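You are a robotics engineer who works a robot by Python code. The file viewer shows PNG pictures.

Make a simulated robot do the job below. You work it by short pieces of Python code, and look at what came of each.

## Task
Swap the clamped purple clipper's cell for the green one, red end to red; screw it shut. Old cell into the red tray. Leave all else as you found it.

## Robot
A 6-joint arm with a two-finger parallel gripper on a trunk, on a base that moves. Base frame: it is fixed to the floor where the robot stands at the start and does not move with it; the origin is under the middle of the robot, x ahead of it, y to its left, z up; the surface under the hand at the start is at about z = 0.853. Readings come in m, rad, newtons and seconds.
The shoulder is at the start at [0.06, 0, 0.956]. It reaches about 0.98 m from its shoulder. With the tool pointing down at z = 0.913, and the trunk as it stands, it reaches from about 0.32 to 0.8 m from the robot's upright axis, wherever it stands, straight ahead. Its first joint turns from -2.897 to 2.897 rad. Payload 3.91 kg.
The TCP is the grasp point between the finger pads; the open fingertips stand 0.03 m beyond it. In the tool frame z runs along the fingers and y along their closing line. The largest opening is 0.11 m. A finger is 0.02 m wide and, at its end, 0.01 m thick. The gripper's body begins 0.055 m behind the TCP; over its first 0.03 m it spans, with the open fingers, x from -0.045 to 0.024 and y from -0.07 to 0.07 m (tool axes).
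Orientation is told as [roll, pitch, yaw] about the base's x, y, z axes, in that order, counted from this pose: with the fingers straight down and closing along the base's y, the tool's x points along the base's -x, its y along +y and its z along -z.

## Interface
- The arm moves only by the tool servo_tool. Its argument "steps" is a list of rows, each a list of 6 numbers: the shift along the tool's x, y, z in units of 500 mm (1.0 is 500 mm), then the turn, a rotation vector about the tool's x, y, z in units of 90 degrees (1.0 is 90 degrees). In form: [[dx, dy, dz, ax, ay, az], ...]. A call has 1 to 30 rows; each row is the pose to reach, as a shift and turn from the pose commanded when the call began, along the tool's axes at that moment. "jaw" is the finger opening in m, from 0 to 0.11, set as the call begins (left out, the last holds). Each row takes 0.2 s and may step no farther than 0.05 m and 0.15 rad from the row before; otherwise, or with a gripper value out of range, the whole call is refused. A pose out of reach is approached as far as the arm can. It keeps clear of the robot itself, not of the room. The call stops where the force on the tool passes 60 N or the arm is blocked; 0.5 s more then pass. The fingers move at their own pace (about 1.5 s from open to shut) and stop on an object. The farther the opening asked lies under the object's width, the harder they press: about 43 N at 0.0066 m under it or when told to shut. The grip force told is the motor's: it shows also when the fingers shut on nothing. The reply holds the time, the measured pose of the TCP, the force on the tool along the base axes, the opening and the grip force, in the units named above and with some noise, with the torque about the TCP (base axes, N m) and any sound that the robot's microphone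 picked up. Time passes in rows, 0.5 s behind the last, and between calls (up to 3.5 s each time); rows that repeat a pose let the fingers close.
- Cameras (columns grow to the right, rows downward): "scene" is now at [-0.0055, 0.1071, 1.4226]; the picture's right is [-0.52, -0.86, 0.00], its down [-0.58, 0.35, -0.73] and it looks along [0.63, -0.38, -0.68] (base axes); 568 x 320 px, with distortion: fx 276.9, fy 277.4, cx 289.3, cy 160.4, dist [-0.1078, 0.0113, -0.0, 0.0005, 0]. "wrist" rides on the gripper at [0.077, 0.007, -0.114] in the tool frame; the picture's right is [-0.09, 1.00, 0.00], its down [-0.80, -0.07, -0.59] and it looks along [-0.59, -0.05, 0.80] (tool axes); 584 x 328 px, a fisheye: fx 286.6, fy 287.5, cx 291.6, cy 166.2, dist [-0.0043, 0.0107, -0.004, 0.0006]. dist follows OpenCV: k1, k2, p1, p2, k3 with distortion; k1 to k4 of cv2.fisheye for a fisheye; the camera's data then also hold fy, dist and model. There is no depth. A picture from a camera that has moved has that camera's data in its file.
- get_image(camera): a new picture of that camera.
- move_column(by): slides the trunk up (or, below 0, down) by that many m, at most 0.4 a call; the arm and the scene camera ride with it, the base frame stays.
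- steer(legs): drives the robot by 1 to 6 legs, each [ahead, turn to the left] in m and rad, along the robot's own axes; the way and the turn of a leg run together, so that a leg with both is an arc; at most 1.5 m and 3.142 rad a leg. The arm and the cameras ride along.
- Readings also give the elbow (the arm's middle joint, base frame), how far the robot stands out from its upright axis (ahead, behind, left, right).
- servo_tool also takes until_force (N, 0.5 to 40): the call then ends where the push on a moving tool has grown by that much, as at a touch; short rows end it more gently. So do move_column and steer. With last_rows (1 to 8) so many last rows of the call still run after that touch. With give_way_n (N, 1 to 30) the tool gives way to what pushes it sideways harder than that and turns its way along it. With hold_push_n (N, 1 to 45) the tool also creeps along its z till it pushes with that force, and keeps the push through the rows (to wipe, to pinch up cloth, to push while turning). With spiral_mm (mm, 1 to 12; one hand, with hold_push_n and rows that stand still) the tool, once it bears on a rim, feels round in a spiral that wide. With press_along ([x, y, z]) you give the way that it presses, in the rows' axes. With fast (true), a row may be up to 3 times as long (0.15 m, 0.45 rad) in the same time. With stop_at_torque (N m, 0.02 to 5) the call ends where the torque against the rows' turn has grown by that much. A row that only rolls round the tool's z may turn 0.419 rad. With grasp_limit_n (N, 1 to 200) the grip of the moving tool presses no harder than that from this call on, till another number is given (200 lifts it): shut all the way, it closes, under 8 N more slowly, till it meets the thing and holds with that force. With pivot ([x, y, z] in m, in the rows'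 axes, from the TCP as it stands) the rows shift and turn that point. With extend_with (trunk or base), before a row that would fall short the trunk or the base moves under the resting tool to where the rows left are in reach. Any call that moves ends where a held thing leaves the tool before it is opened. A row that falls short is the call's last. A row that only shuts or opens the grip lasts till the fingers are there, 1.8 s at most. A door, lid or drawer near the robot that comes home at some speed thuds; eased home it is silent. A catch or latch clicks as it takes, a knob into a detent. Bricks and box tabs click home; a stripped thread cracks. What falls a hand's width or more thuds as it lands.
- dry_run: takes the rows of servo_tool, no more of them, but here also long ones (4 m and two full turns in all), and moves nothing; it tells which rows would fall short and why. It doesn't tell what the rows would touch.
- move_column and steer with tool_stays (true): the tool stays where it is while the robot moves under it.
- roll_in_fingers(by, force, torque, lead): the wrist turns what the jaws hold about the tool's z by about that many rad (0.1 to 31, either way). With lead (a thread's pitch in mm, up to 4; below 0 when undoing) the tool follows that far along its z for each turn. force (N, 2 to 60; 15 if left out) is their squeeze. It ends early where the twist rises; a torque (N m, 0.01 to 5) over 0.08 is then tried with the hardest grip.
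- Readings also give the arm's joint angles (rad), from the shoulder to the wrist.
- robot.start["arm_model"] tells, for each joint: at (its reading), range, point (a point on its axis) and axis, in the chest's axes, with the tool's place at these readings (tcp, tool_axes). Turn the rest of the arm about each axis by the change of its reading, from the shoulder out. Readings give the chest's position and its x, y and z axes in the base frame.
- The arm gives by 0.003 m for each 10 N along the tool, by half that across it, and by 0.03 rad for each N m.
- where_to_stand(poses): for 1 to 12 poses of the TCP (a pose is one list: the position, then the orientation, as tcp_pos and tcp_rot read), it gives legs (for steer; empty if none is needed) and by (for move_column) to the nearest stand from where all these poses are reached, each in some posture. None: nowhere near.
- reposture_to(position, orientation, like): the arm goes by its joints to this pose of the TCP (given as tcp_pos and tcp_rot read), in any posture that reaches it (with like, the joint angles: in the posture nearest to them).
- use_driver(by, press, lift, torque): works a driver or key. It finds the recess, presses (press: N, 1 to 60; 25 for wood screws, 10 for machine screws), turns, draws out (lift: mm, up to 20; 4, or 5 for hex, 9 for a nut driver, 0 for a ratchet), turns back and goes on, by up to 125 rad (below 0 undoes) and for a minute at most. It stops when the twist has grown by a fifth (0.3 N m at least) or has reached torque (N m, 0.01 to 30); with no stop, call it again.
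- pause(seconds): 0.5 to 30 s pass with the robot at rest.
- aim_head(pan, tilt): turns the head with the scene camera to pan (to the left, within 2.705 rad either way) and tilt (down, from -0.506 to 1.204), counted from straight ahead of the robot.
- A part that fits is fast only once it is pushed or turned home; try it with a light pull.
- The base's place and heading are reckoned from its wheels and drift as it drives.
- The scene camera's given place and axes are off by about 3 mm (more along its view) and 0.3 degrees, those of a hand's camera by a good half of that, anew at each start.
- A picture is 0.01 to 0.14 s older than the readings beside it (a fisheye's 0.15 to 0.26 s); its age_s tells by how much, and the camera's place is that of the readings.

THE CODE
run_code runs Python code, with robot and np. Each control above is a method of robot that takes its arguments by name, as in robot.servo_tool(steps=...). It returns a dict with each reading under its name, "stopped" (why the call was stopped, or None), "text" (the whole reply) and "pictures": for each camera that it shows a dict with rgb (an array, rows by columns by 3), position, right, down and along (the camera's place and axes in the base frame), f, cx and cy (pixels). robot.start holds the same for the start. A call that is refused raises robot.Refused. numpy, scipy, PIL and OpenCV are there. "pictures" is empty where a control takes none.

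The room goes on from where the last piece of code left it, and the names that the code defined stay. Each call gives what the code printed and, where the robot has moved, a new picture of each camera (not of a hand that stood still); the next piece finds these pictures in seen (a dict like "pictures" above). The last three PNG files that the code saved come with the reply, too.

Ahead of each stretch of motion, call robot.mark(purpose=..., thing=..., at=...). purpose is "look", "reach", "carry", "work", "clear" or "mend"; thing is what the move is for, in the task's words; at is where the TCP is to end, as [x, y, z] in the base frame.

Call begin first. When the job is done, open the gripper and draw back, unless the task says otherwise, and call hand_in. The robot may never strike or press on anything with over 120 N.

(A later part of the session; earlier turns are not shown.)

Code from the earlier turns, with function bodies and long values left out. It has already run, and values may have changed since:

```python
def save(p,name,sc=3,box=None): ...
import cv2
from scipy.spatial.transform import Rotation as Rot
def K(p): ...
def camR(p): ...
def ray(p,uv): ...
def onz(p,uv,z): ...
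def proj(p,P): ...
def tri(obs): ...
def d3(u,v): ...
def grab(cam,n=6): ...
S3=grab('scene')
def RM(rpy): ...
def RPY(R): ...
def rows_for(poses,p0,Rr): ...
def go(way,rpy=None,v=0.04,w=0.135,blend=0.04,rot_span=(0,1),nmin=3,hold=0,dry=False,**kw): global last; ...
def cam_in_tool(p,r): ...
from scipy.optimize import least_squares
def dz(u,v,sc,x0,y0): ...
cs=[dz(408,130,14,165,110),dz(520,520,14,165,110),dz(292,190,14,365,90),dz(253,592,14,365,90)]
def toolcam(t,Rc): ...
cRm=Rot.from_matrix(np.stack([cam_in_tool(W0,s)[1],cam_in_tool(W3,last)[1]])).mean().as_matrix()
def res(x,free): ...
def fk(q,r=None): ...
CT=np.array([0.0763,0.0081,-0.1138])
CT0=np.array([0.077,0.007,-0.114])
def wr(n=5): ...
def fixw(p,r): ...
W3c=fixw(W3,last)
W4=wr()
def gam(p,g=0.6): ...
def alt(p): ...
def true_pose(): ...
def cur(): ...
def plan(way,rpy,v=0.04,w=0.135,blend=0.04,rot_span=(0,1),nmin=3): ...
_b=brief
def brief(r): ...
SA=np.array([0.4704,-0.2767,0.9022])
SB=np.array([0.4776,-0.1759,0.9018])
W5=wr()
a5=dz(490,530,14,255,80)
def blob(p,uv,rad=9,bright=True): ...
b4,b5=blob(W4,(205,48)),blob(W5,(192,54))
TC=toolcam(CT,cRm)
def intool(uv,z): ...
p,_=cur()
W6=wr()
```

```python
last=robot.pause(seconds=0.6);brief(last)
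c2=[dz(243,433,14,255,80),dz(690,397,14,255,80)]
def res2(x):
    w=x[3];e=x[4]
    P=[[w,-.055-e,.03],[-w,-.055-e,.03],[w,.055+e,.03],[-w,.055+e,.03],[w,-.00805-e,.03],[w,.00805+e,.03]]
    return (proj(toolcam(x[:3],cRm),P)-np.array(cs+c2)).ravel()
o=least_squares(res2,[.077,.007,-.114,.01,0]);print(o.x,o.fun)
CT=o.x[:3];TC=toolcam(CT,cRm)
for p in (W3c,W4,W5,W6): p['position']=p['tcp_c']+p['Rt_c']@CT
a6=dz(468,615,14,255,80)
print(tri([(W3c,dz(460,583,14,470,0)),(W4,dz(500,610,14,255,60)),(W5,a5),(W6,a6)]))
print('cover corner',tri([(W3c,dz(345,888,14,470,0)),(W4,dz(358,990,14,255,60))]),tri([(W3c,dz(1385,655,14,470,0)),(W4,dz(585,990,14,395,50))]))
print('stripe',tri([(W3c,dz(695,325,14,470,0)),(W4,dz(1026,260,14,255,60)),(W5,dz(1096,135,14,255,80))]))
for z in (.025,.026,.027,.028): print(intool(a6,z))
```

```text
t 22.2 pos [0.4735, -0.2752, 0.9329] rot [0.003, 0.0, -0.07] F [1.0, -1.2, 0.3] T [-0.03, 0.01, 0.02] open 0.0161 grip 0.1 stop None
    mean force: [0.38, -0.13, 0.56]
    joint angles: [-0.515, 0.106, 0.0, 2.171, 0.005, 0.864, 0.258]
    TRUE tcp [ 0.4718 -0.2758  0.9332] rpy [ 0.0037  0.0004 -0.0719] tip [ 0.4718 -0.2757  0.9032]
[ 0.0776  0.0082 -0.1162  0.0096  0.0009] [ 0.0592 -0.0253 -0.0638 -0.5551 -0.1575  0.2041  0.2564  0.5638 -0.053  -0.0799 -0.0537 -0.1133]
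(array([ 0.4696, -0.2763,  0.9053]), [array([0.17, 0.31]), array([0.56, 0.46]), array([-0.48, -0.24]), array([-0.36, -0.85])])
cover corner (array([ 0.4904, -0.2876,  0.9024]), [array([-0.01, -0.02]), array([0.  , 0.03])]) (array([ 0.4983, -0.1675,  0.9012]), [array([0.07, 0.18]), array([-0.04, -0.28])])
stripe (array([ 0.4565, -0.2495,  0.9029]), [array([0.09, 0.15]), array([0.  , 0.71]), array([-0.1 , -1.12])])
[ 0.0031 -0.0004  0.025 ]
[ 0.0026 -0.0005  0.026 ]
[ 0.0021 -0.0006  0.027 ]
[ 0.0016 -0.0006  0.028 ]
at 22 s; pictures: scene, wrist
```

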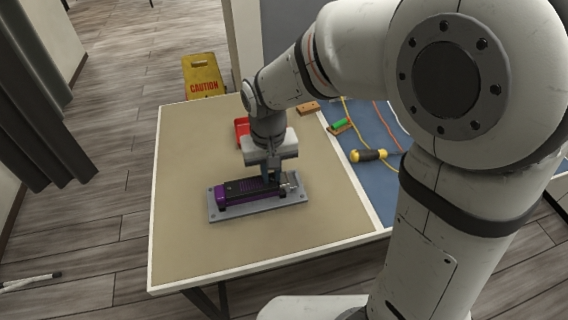

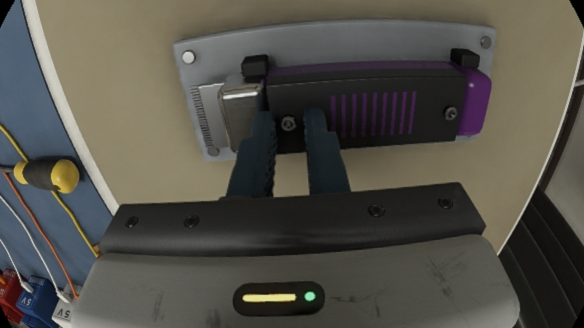

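```python
def rel(d=(0,0,0),rz=0,n=2,hold=0,**kw):
    "shift d in base axes, roll rz about the tool's z"
    global last
    p0,Rr=cur(); dt=Rr.T@np.array(d,float)
    rows=[list(np.r_[dt*k/n/.5,0,0,rz*k/n/(np.pi/2)]) for k in range(1,n+1)]
    last=robot.servo_tool(steps=rows+[rows[-1]]*hold,**kw);brief(last);return last
rel((-0.002,-0.0005,0.0),n=2)
W7=wr();save(gam(W7),'a.png',14,(255,80,335,160))
rel(n=1,hold=2,jaw=0.0)
W8=wr();save(gam(W8),'b.png',14,(255,80,335,160))
print(proj(TC,[0,0,.027]))
```

```text
t 23.1 pos [0.4702, -0.2761, 0.9343] rot [0.005, 0.002, -0.07] F [0.1, -0.5, 0.3] T [-0.03, 0.01, 0.01] open 0.0161 grip 0.1 stop None
    joint angles: [-0.515, 0.099, 0.0, 2.175, 0.005, 0.867, 0.258]
    joints allow a turn about the tool's z of: [2.618, -3.142]
    TRUE tcp [ 0.4701 -0.2767  0.9337] rpy [ 0.0048  0.0004 -0.0724] tip [ 0.4701 -0.2766  0.9037]
tcp by cam [ 0.4701 -0.2767  0.9337] [ 0.0048  0.0004 -0.0724] reading [ 0.4702 -0.2761  0.9343] [0.005, 0.002, -0.07]
t 24.2 pos [0.4703, -0.2764, 0.9341] rot [0.003, 0.003, -0.063] F [-0.3, -0.2, 0.0] T [-0.01, -0.04, 0.0] open 0.0077 grip 42.7 stop None
    mean force: [-0.22, -0.45, 0.07]
    joint angles: [-0.515, 0.099, 0.0, 2.175, 0.005, 0.867, 0.25]
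    joints allow a turn about the tool's z of: [2.618, -3.142]
    TRUE tcp [ 0.468  -0.2763  0.9343] rpy [ 0.0045 -0.0004 -0.0632] tip [ 0.468  -0.2762  0.9043]
tcp by cam [ 0.468  -0.2763  0.9343] [ 0.0045 -0.0004 -0.0632] reading [ 0.4703 -0.2764  0.9341] [0.003, 0.003, -0.063]
[289.3028 126.6074]
at 24 s; pictures: scene, wrist, a.png, b.png
```

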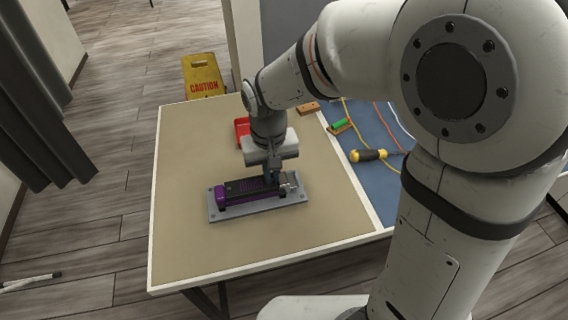

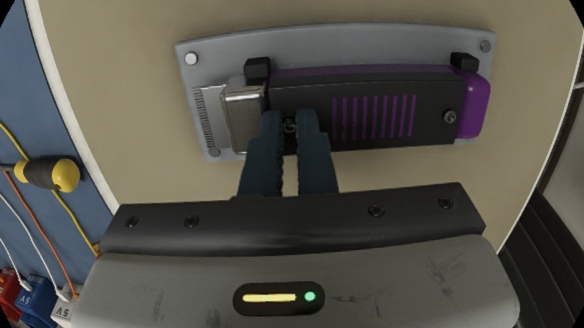

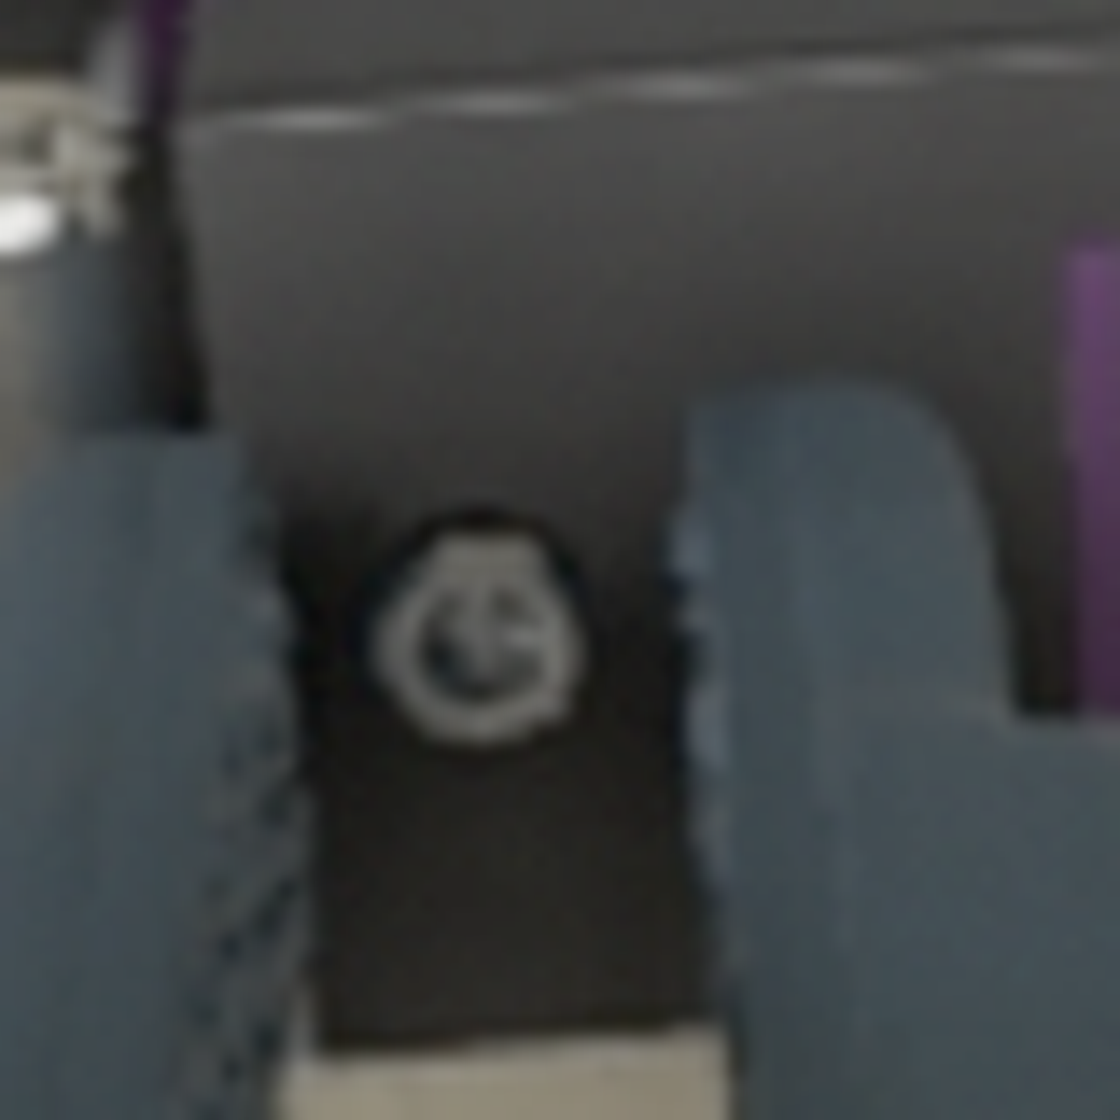

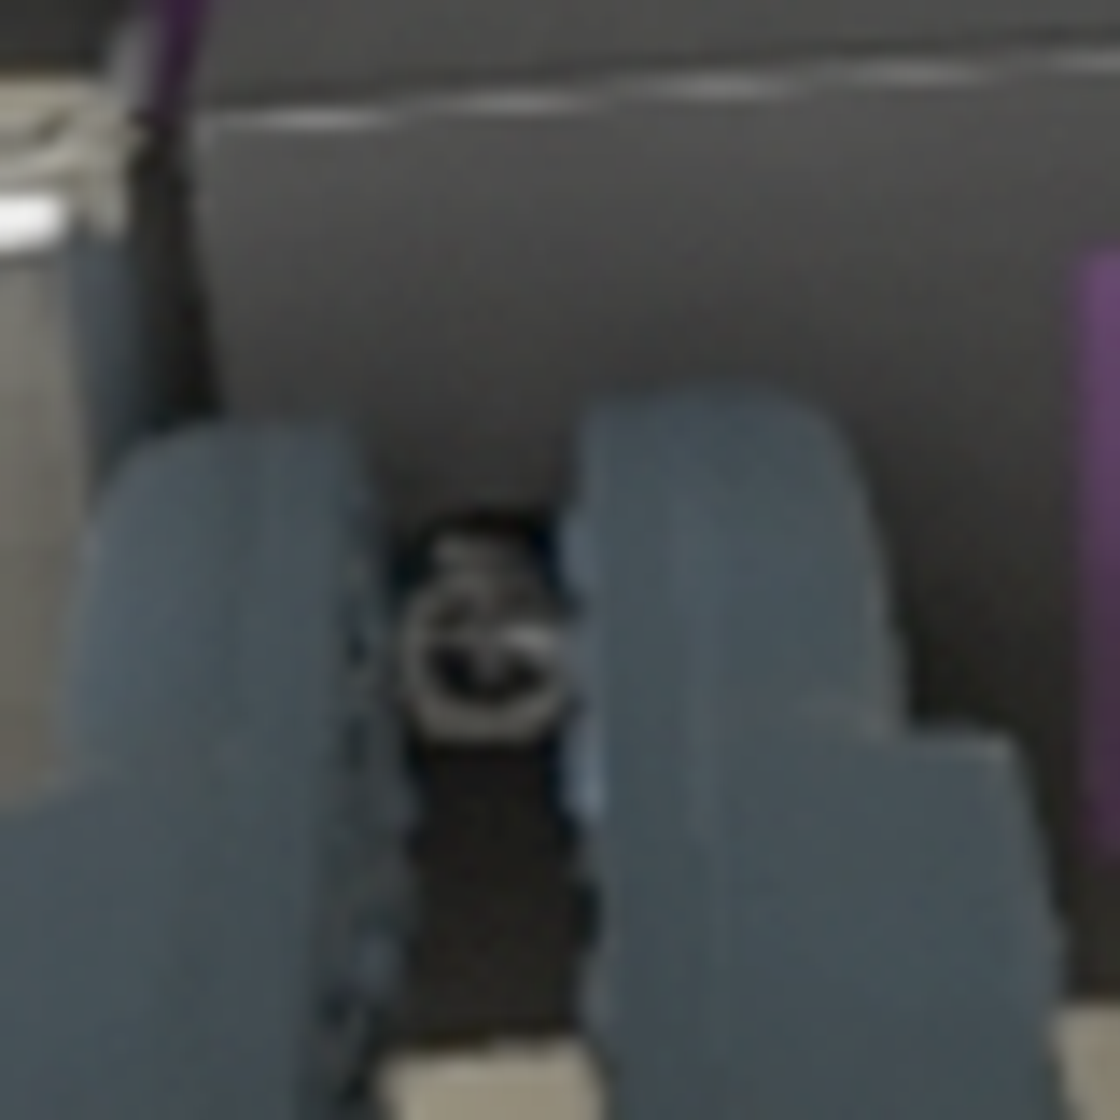

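```python
robot.mark(purpose="work",thing="first screw of the clipper's cover: undo it",at=[0.470,-0.2764,0.94])
rel(rz=-0.7,n=7,stop_at_torque=0.15)
W9=wr();save(gam(W9),'a.png',14,(255,80,335,160))
```

```text
t 26.0 pos [0.47, -0.2763, 0.9341] rot [-0.001, -0.007, 0.634] F [1.1, -4.5, 3.2] T [-0.03, -0.01, -0.01] open 0.0077 grip 43.0 stop None
    joint angles: [-0.517, 0.096, 0.0, 2.18, 0.0, 0.859, -0.44]
    joints allow a turn about the tool's z of: [3.316, -2.443]
    TRUE tcp [ 0.4691 -0.2763  0.933 ] rpy [-0.0016 -0.0061  0.6324] tip [ 0.4693 -0.2762  0.903 ]
tcp by cam [ 0.4691 -0.2763  0.933 ] [-0.0016 -0.0061  0.6324] reading [ 0.47   -0.2763  0.9341] [-0.001, -0.007, 0.634]
at 26 s; pictures: scene, wrist, a.png
```

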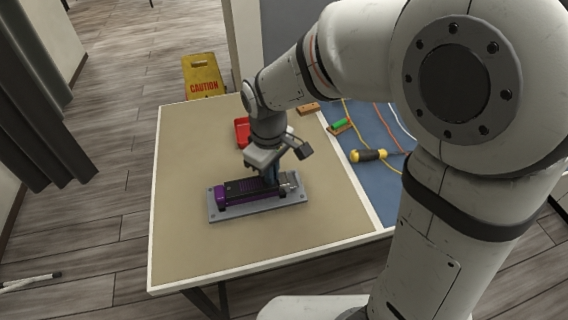

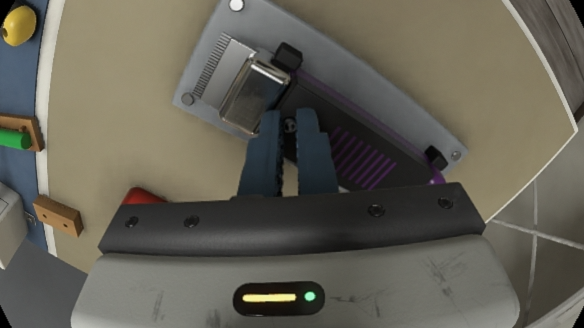

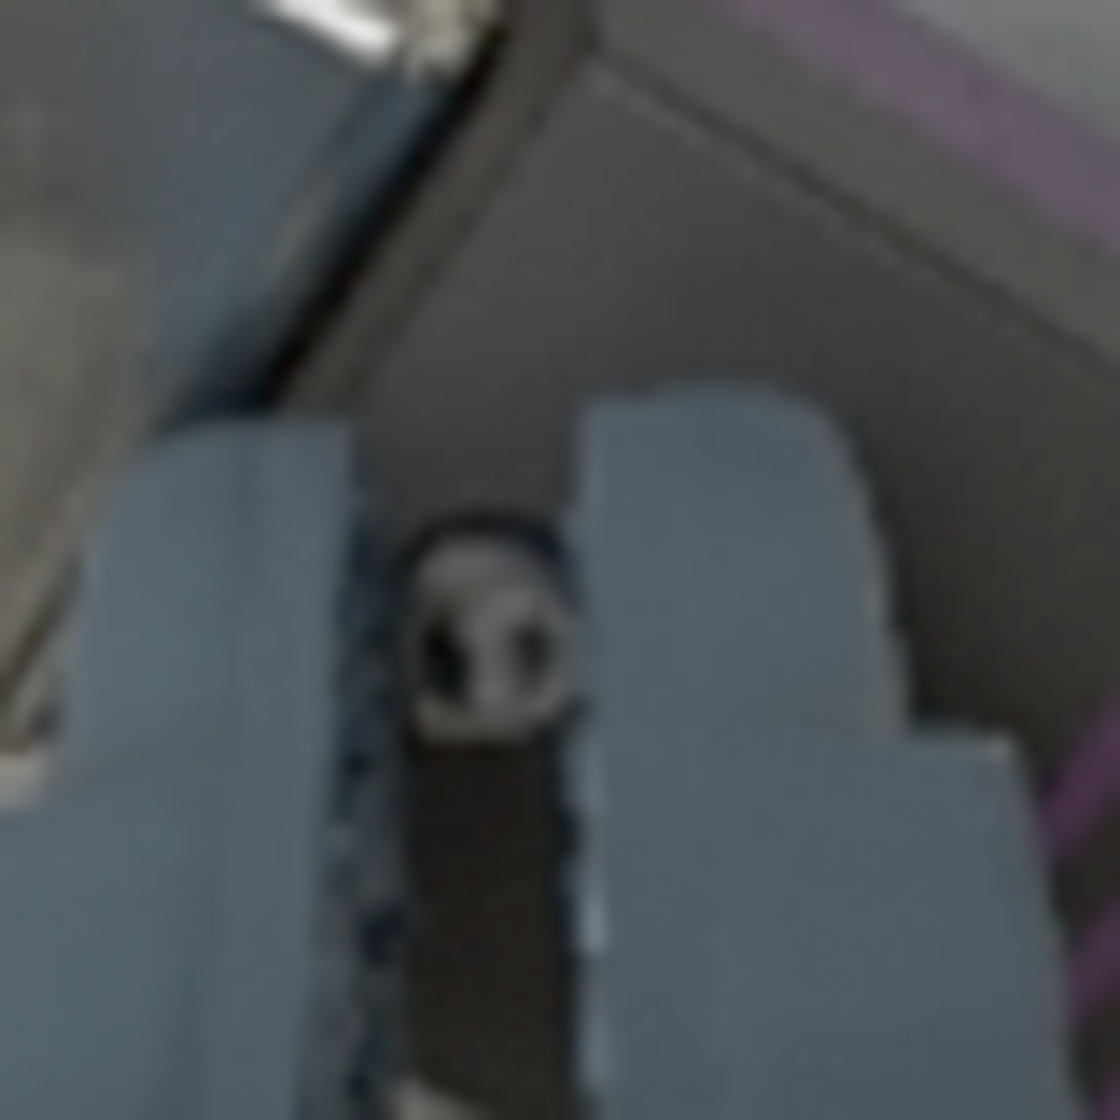

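```python
last=robot.roll_in_fingers(by=-15.7,force=20,torque=0.2,lead=-0.7);brief(last)
W10=wr();save(gam(W10),'a.png',14,(255,80,335,160))
```

```text
t 61.5 pos [0.4718, -0.2753, 0.9381] rot [0.002, -0.005, 0.643] F [-0.7, -0.1, 0.7] T [-0.03, -0.01, -0.02] open 0.0148 grip 0.0 stop None
    mean force: [-0.08, -0.24, -3.42]
    joint angles: [-0.515, 0.093, 0.0, 2.169, 0.005, 0.876, -0.459]
    fingers rolled: -15.708
    strokes: 7
    TRUE tcp [ 0.4704 -0.2764  0.9382] rpy [ 0.0018 -0.0024  0.6446] tip [ 0.4704 -0.2763  0.9082]
tcp by cam [ 0.4704 -0.2764  0.9382] [ 0.0018 -0.0024  0.6446] reading [ 0.4718 -0.2753  0.9381] [0.002, -0.005, 0.643]
at 62 s; pictures: scene, wrist, a.png
```

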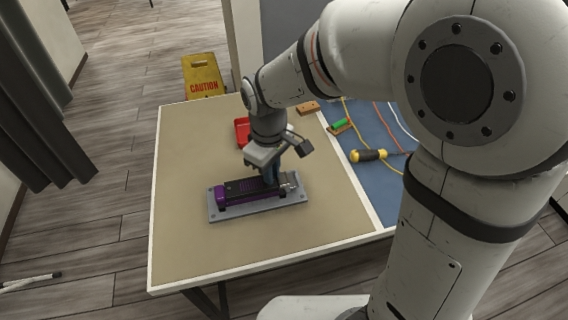

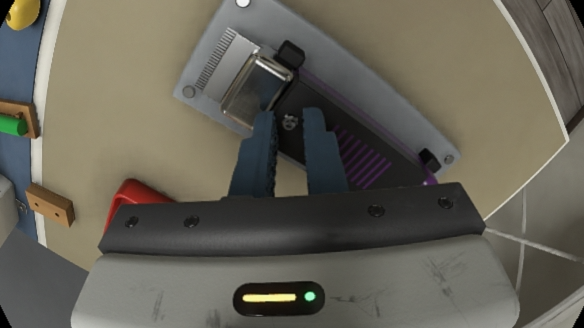

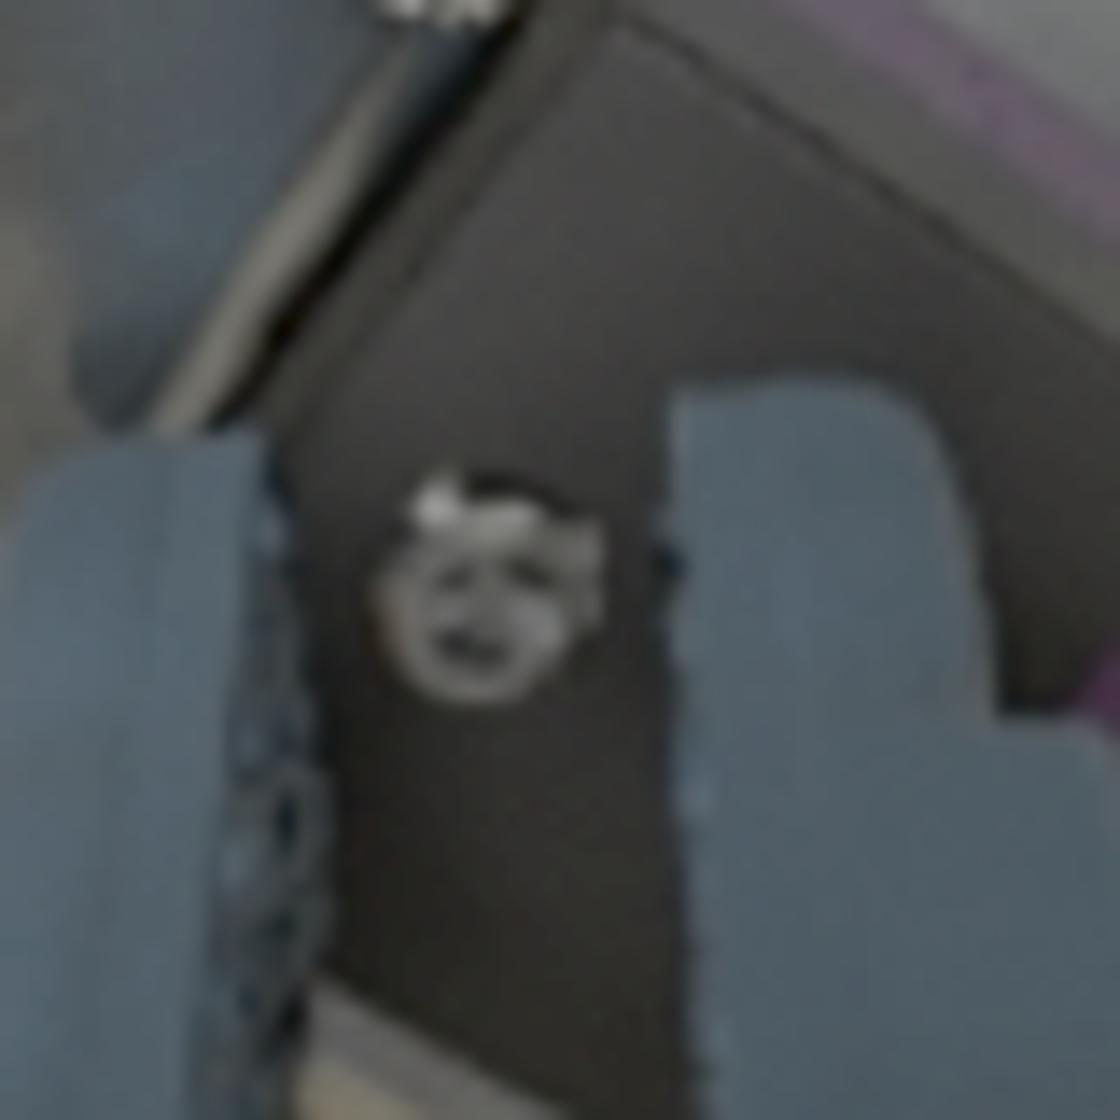

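```python
from scipy.ndimage import map_coordinates, gaussian_filter
for p in (W3c,W4,W5,W6,W7,W8,W9,W10): p['position']=p['tcp_c']+p['Rt_c']@CT
def ortho(p,c,half,z,res=0.0002,g=0.6):
    "top view: up=+x, left=+y"
    xs=c[0]+half[0]-np.arange(int(2*half[0]/res))*res; ys=c[1]+half[1]-np.arange(int(2*half[1]/res))*res
    X,Y=np.meshgrid(xs,ys,indexing='ij'); uv=proj(p,np.c_[X.ravel(),Y.ravel(),np.full(X.size,z)])
    return cv2.remap(gam(p,g),uv[:,0].reshape(X.shape).astype('f4'),uv[:,1].reshape(X.shape).astype('f4'),cv2.INTER_CUBIC)
ims=[ortho(p,(0.474,-0.23),(0.065,0.135),0.865) for p in (W4,W9)]
save(np.vstack(ims),'a.png',1)
ims=[ortho(p,(0.474,-0.23),(0.035,0.075),0.903,0.00015) for p in (W4,W9,W10)]
save(np.vstack(ims),'b.png',1)
```

```text
at 62 s; pictures: a.png, b.png
```

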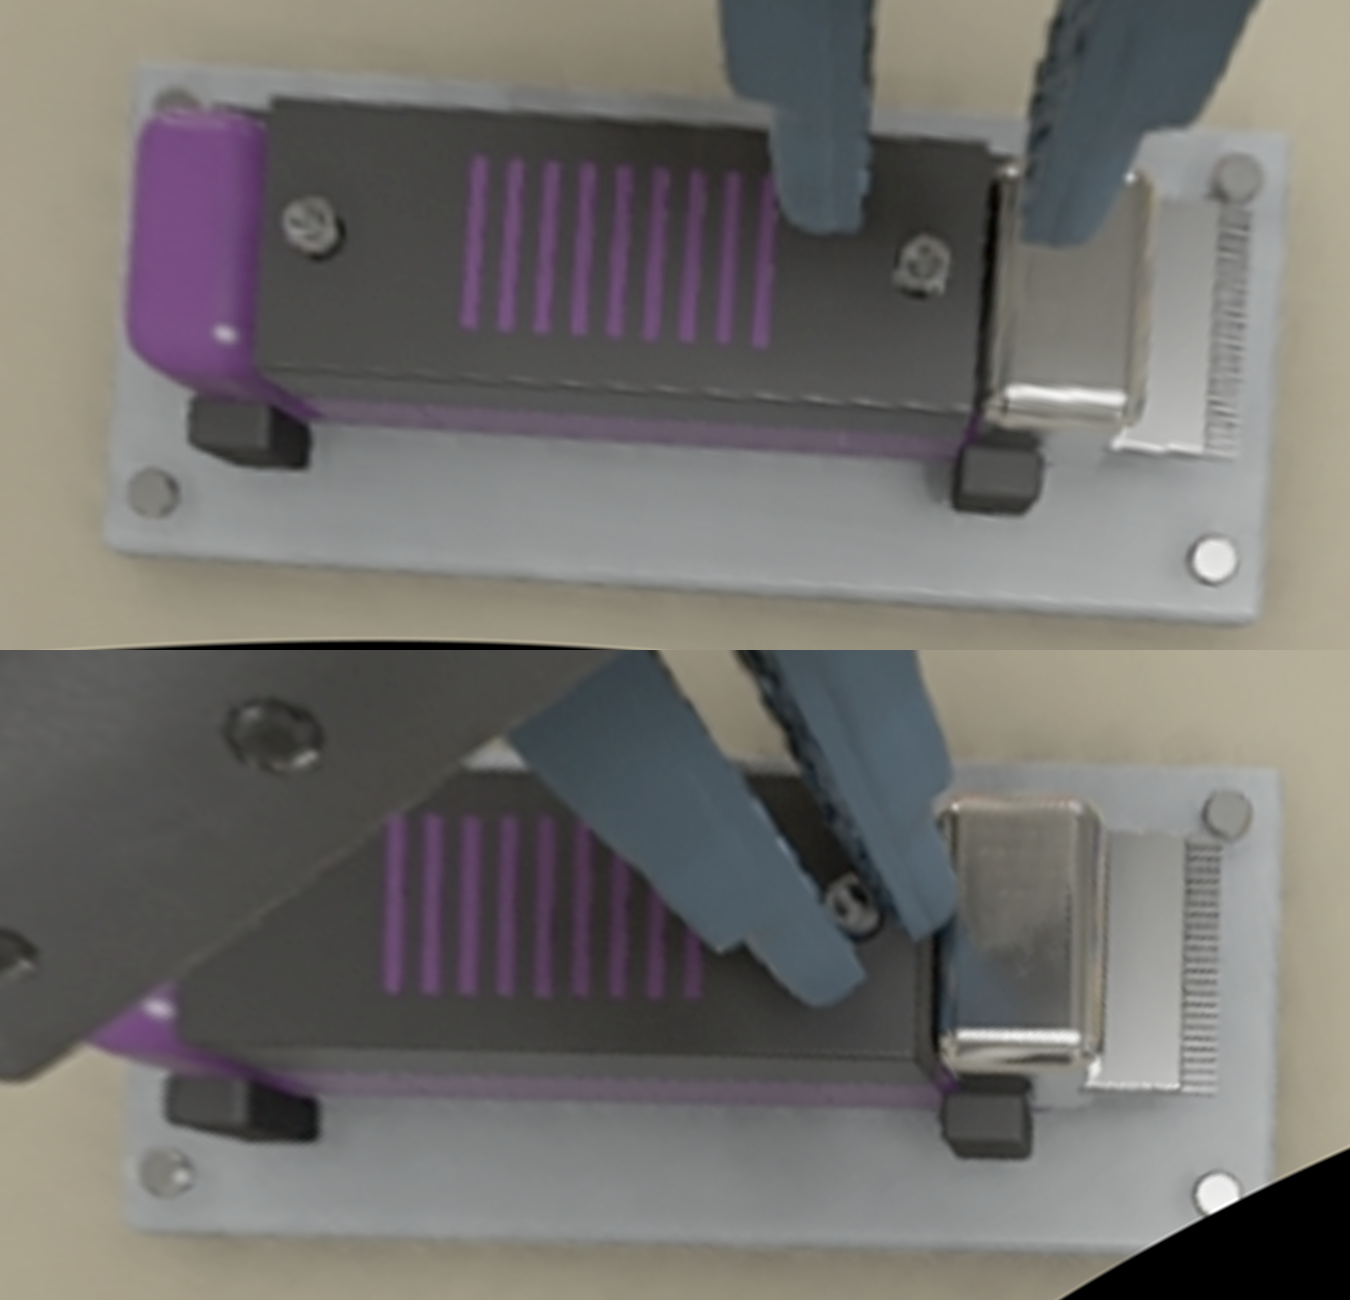

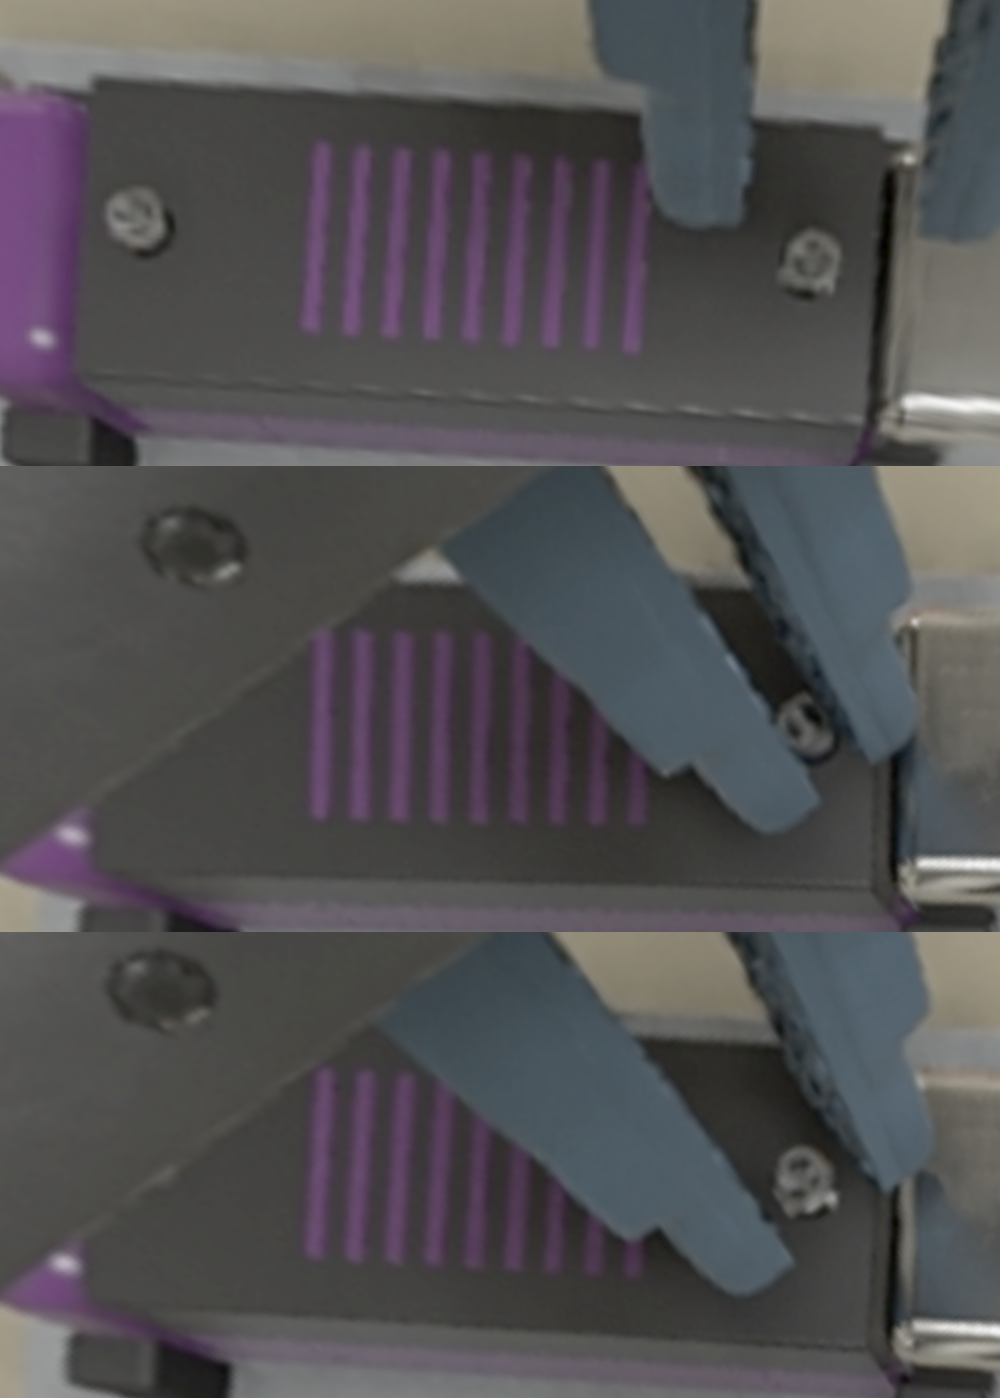

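```python
def purple(im):
    im=im.astype('f4');return (im[...,0]+im[...,2]-2*im[...,1])/(im.sum(2)+30)
def ortho2(p,c,half,z,res,ang,g=0.6):
    a=half[0]-np.arange(int(2*half[0]/res))*res; b=half[1]-np.arange(int(2*half[1]/res))*res
    A,B=np.meshgrid(a,b,indexing='ij');X=c[0]+A*np.cos(ang)-B*np.sin(ang);Y=c[1]+A*np.sin(ang)+B*np.cos(ang)
    uv=proj(p,np.c_[X.ravel(),Y.ravel(),np.full(X.size,z)])
    return cv2.remap(gam(p,g),uv[:,0].reshape(X.shape).astype('f4'),uv[:,1].reshape(X.shape).astype('f4'),cv2.INTER_CUBIC)
ims=[]
for p,a in ((W7,-.069),(W9,-.02),(W10,-.052)):
    im=ortho2(p,(0.4696,-0.2763),(0.028,0.016),0.903,0.00005,a).copy()
    for k in range(0,im.shape[0],80): im[k,::4]=(255,255,0)
    for k in range(0,im.shape[1],80): im[::4,k]=(255,255,0)
    ims.append(im)
save(np.hstack(ims),'a.png',1)
```

```text
at 62 s; pictures: a.png
```

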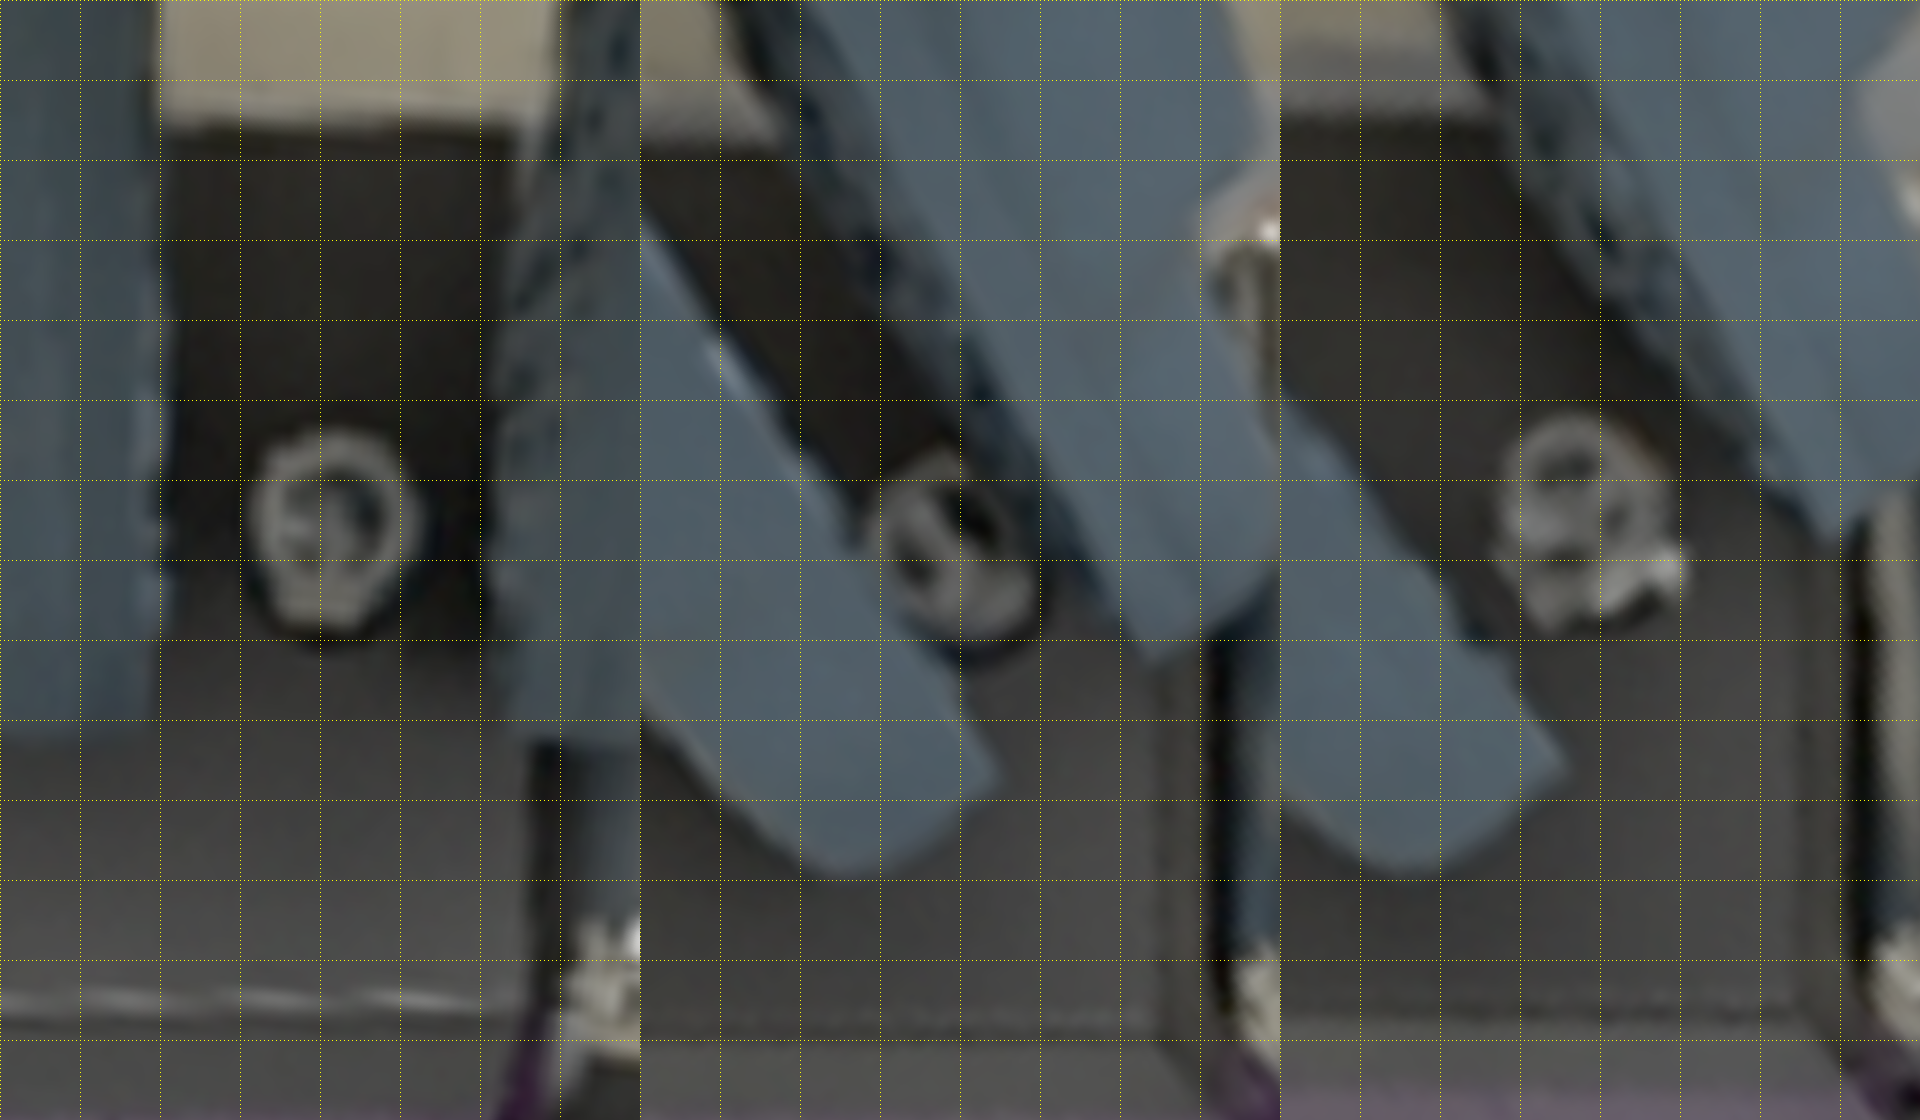

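```python
rel((0,0,-0.0023),n=2)
W11=wr();save(gam(W11),'a.png',14,(255,80,335,160))
last=robot.roll_in_fingers(by=-20,force=20,torque=0.2,lead=-0.7);brief(last)
W12=wr();save(gam(W12),'b.png',14,(255,80,335,160))
```

```text
t 62.4 pos [0.4695, -0.2763, 0.9368] rot [0.002, -0.005, 0.643] F [-0.2, -0.2, -0.3] T [-0.01, -0.01, 0.01] open 0.0148 grip 0.0 stop None
    joint angles: [-0.513, 0.094, 0.0, 2.176, 0.005, 0.871, -0.459]
    joints allow a turn about the tool's z of: [3.491, -2.443]
    TRUE tcp [ 0.4691 -0.2773  0.9353] rpy [ 0.0025 -0.0022  0.6445] tip [ 0.4691 -0.2772  0.9053]
tcp by cam [ 0.4691 -0.2773  0.9353] [ 0.0025 -0.0022  0.6445] reading [ 0.4695 -0.2763  0.9368] [0.002, -0.005, 0.643]
t 101.5 pos [0.4707, -0.2768, 0.9466] rot [-0.002, -0.003, 2.766] F [-0.3, 1.0, 0.1] T [-0.03, 0.01, 0.0] open 0.0077 grip 30.9 stop it has come off its thread and is still held
    joint angles: [-0.511, 0.082, 0.0, 2.161, 0.007, 0.901, -2.581]
    fingers rolled: -17.802
    strokes: 7
    stopped: it has come off its thread and is still held
    TRUE tcp [ 0.4692 -0.2777  0.9452] rpy [-0.0036 -0.0027  2.7642] tip [ 0.4691 -0.2776  0.9152]
tcp by cam [ 0.4692 -0.2777  0.9452] [-0.0036 -0.0027  2.7642] reading [ 0.4707 -0.2768  0.9466] [-0.002, -0.003, 2.766]
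at 101 s; pictures: scene, wrist, a.png, b.png
```

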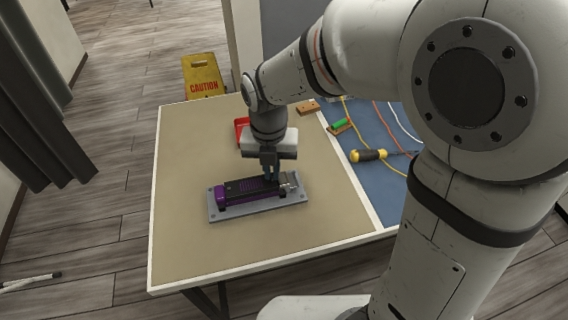

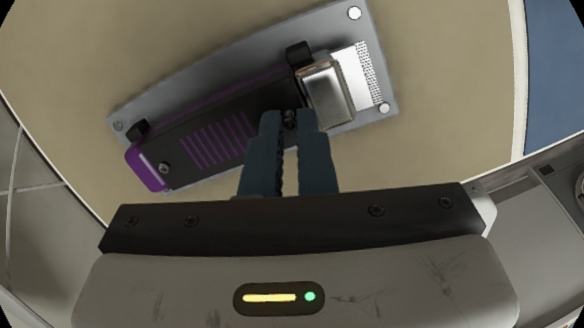

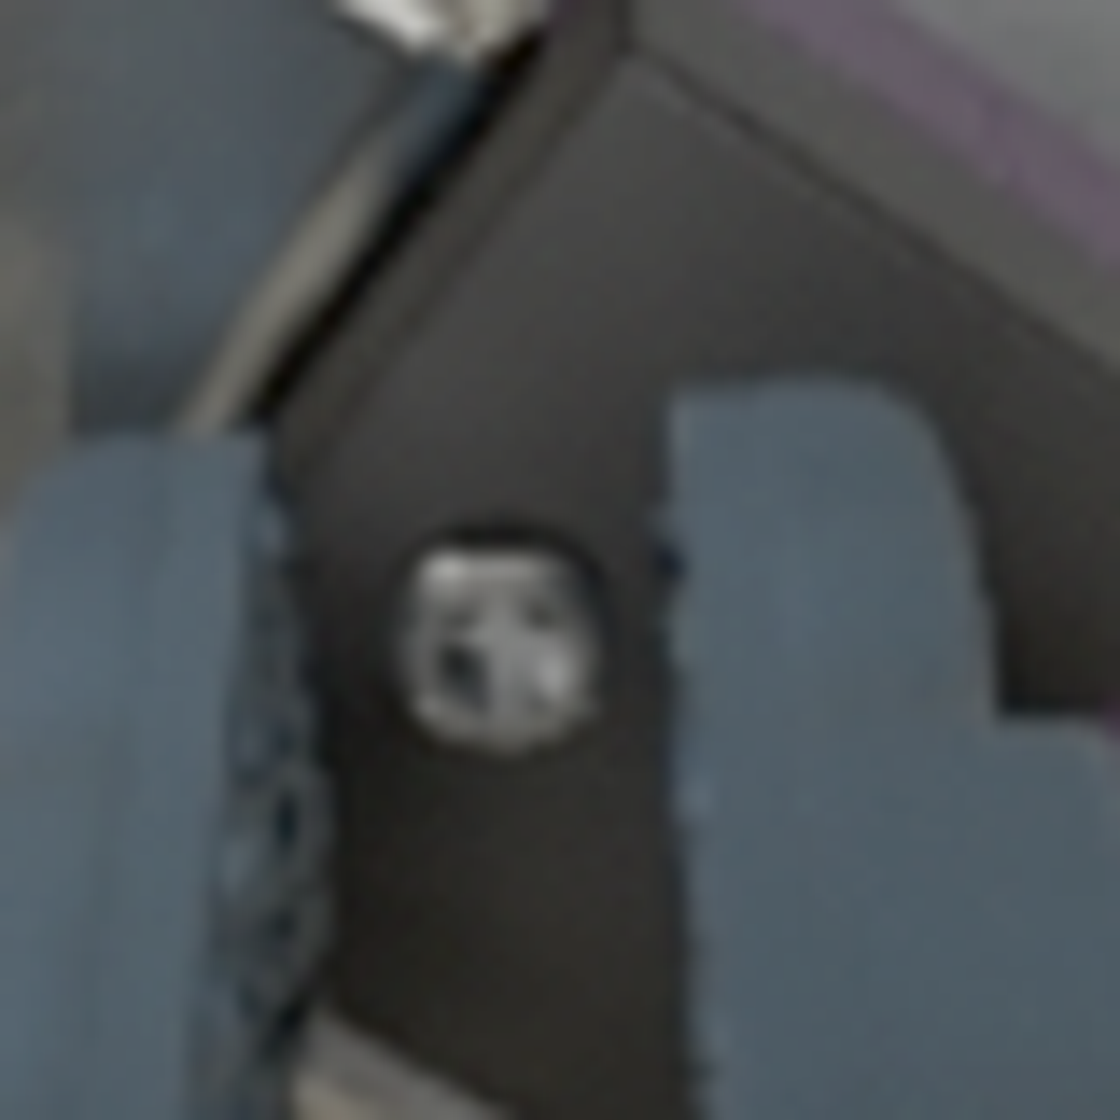

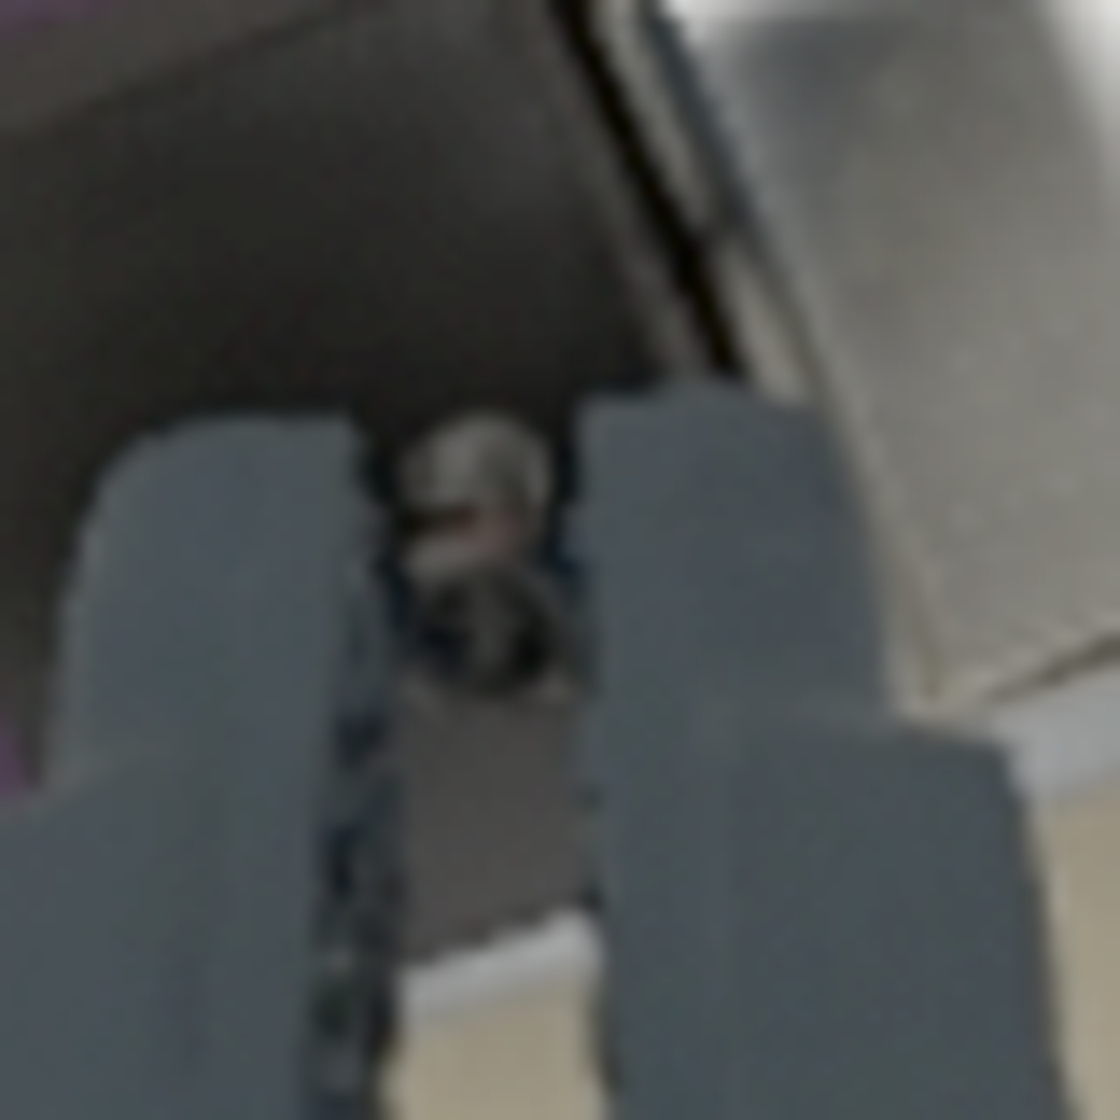

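```python
def turned(p,dyaw):
    q=dict(p);Rz=Rot.from_euler('z',dyaw).as_matrix()
    q['position']=p['tcp_c']+Rz@(p['position']-p['tcp_c']);q['right'],q['down'],q['along']=(Rz@camR(p)).T;return q
save(gam(W10,.8),'a.png',10,(0,90,100,240));save(S3,'b.png',14,(285,60,375,140))
S4=grab('scene');save(S4,'c.png',14,(225,135,315,205))
```

```text
at 101 s; pictures: a.png, b.png, c.png
```

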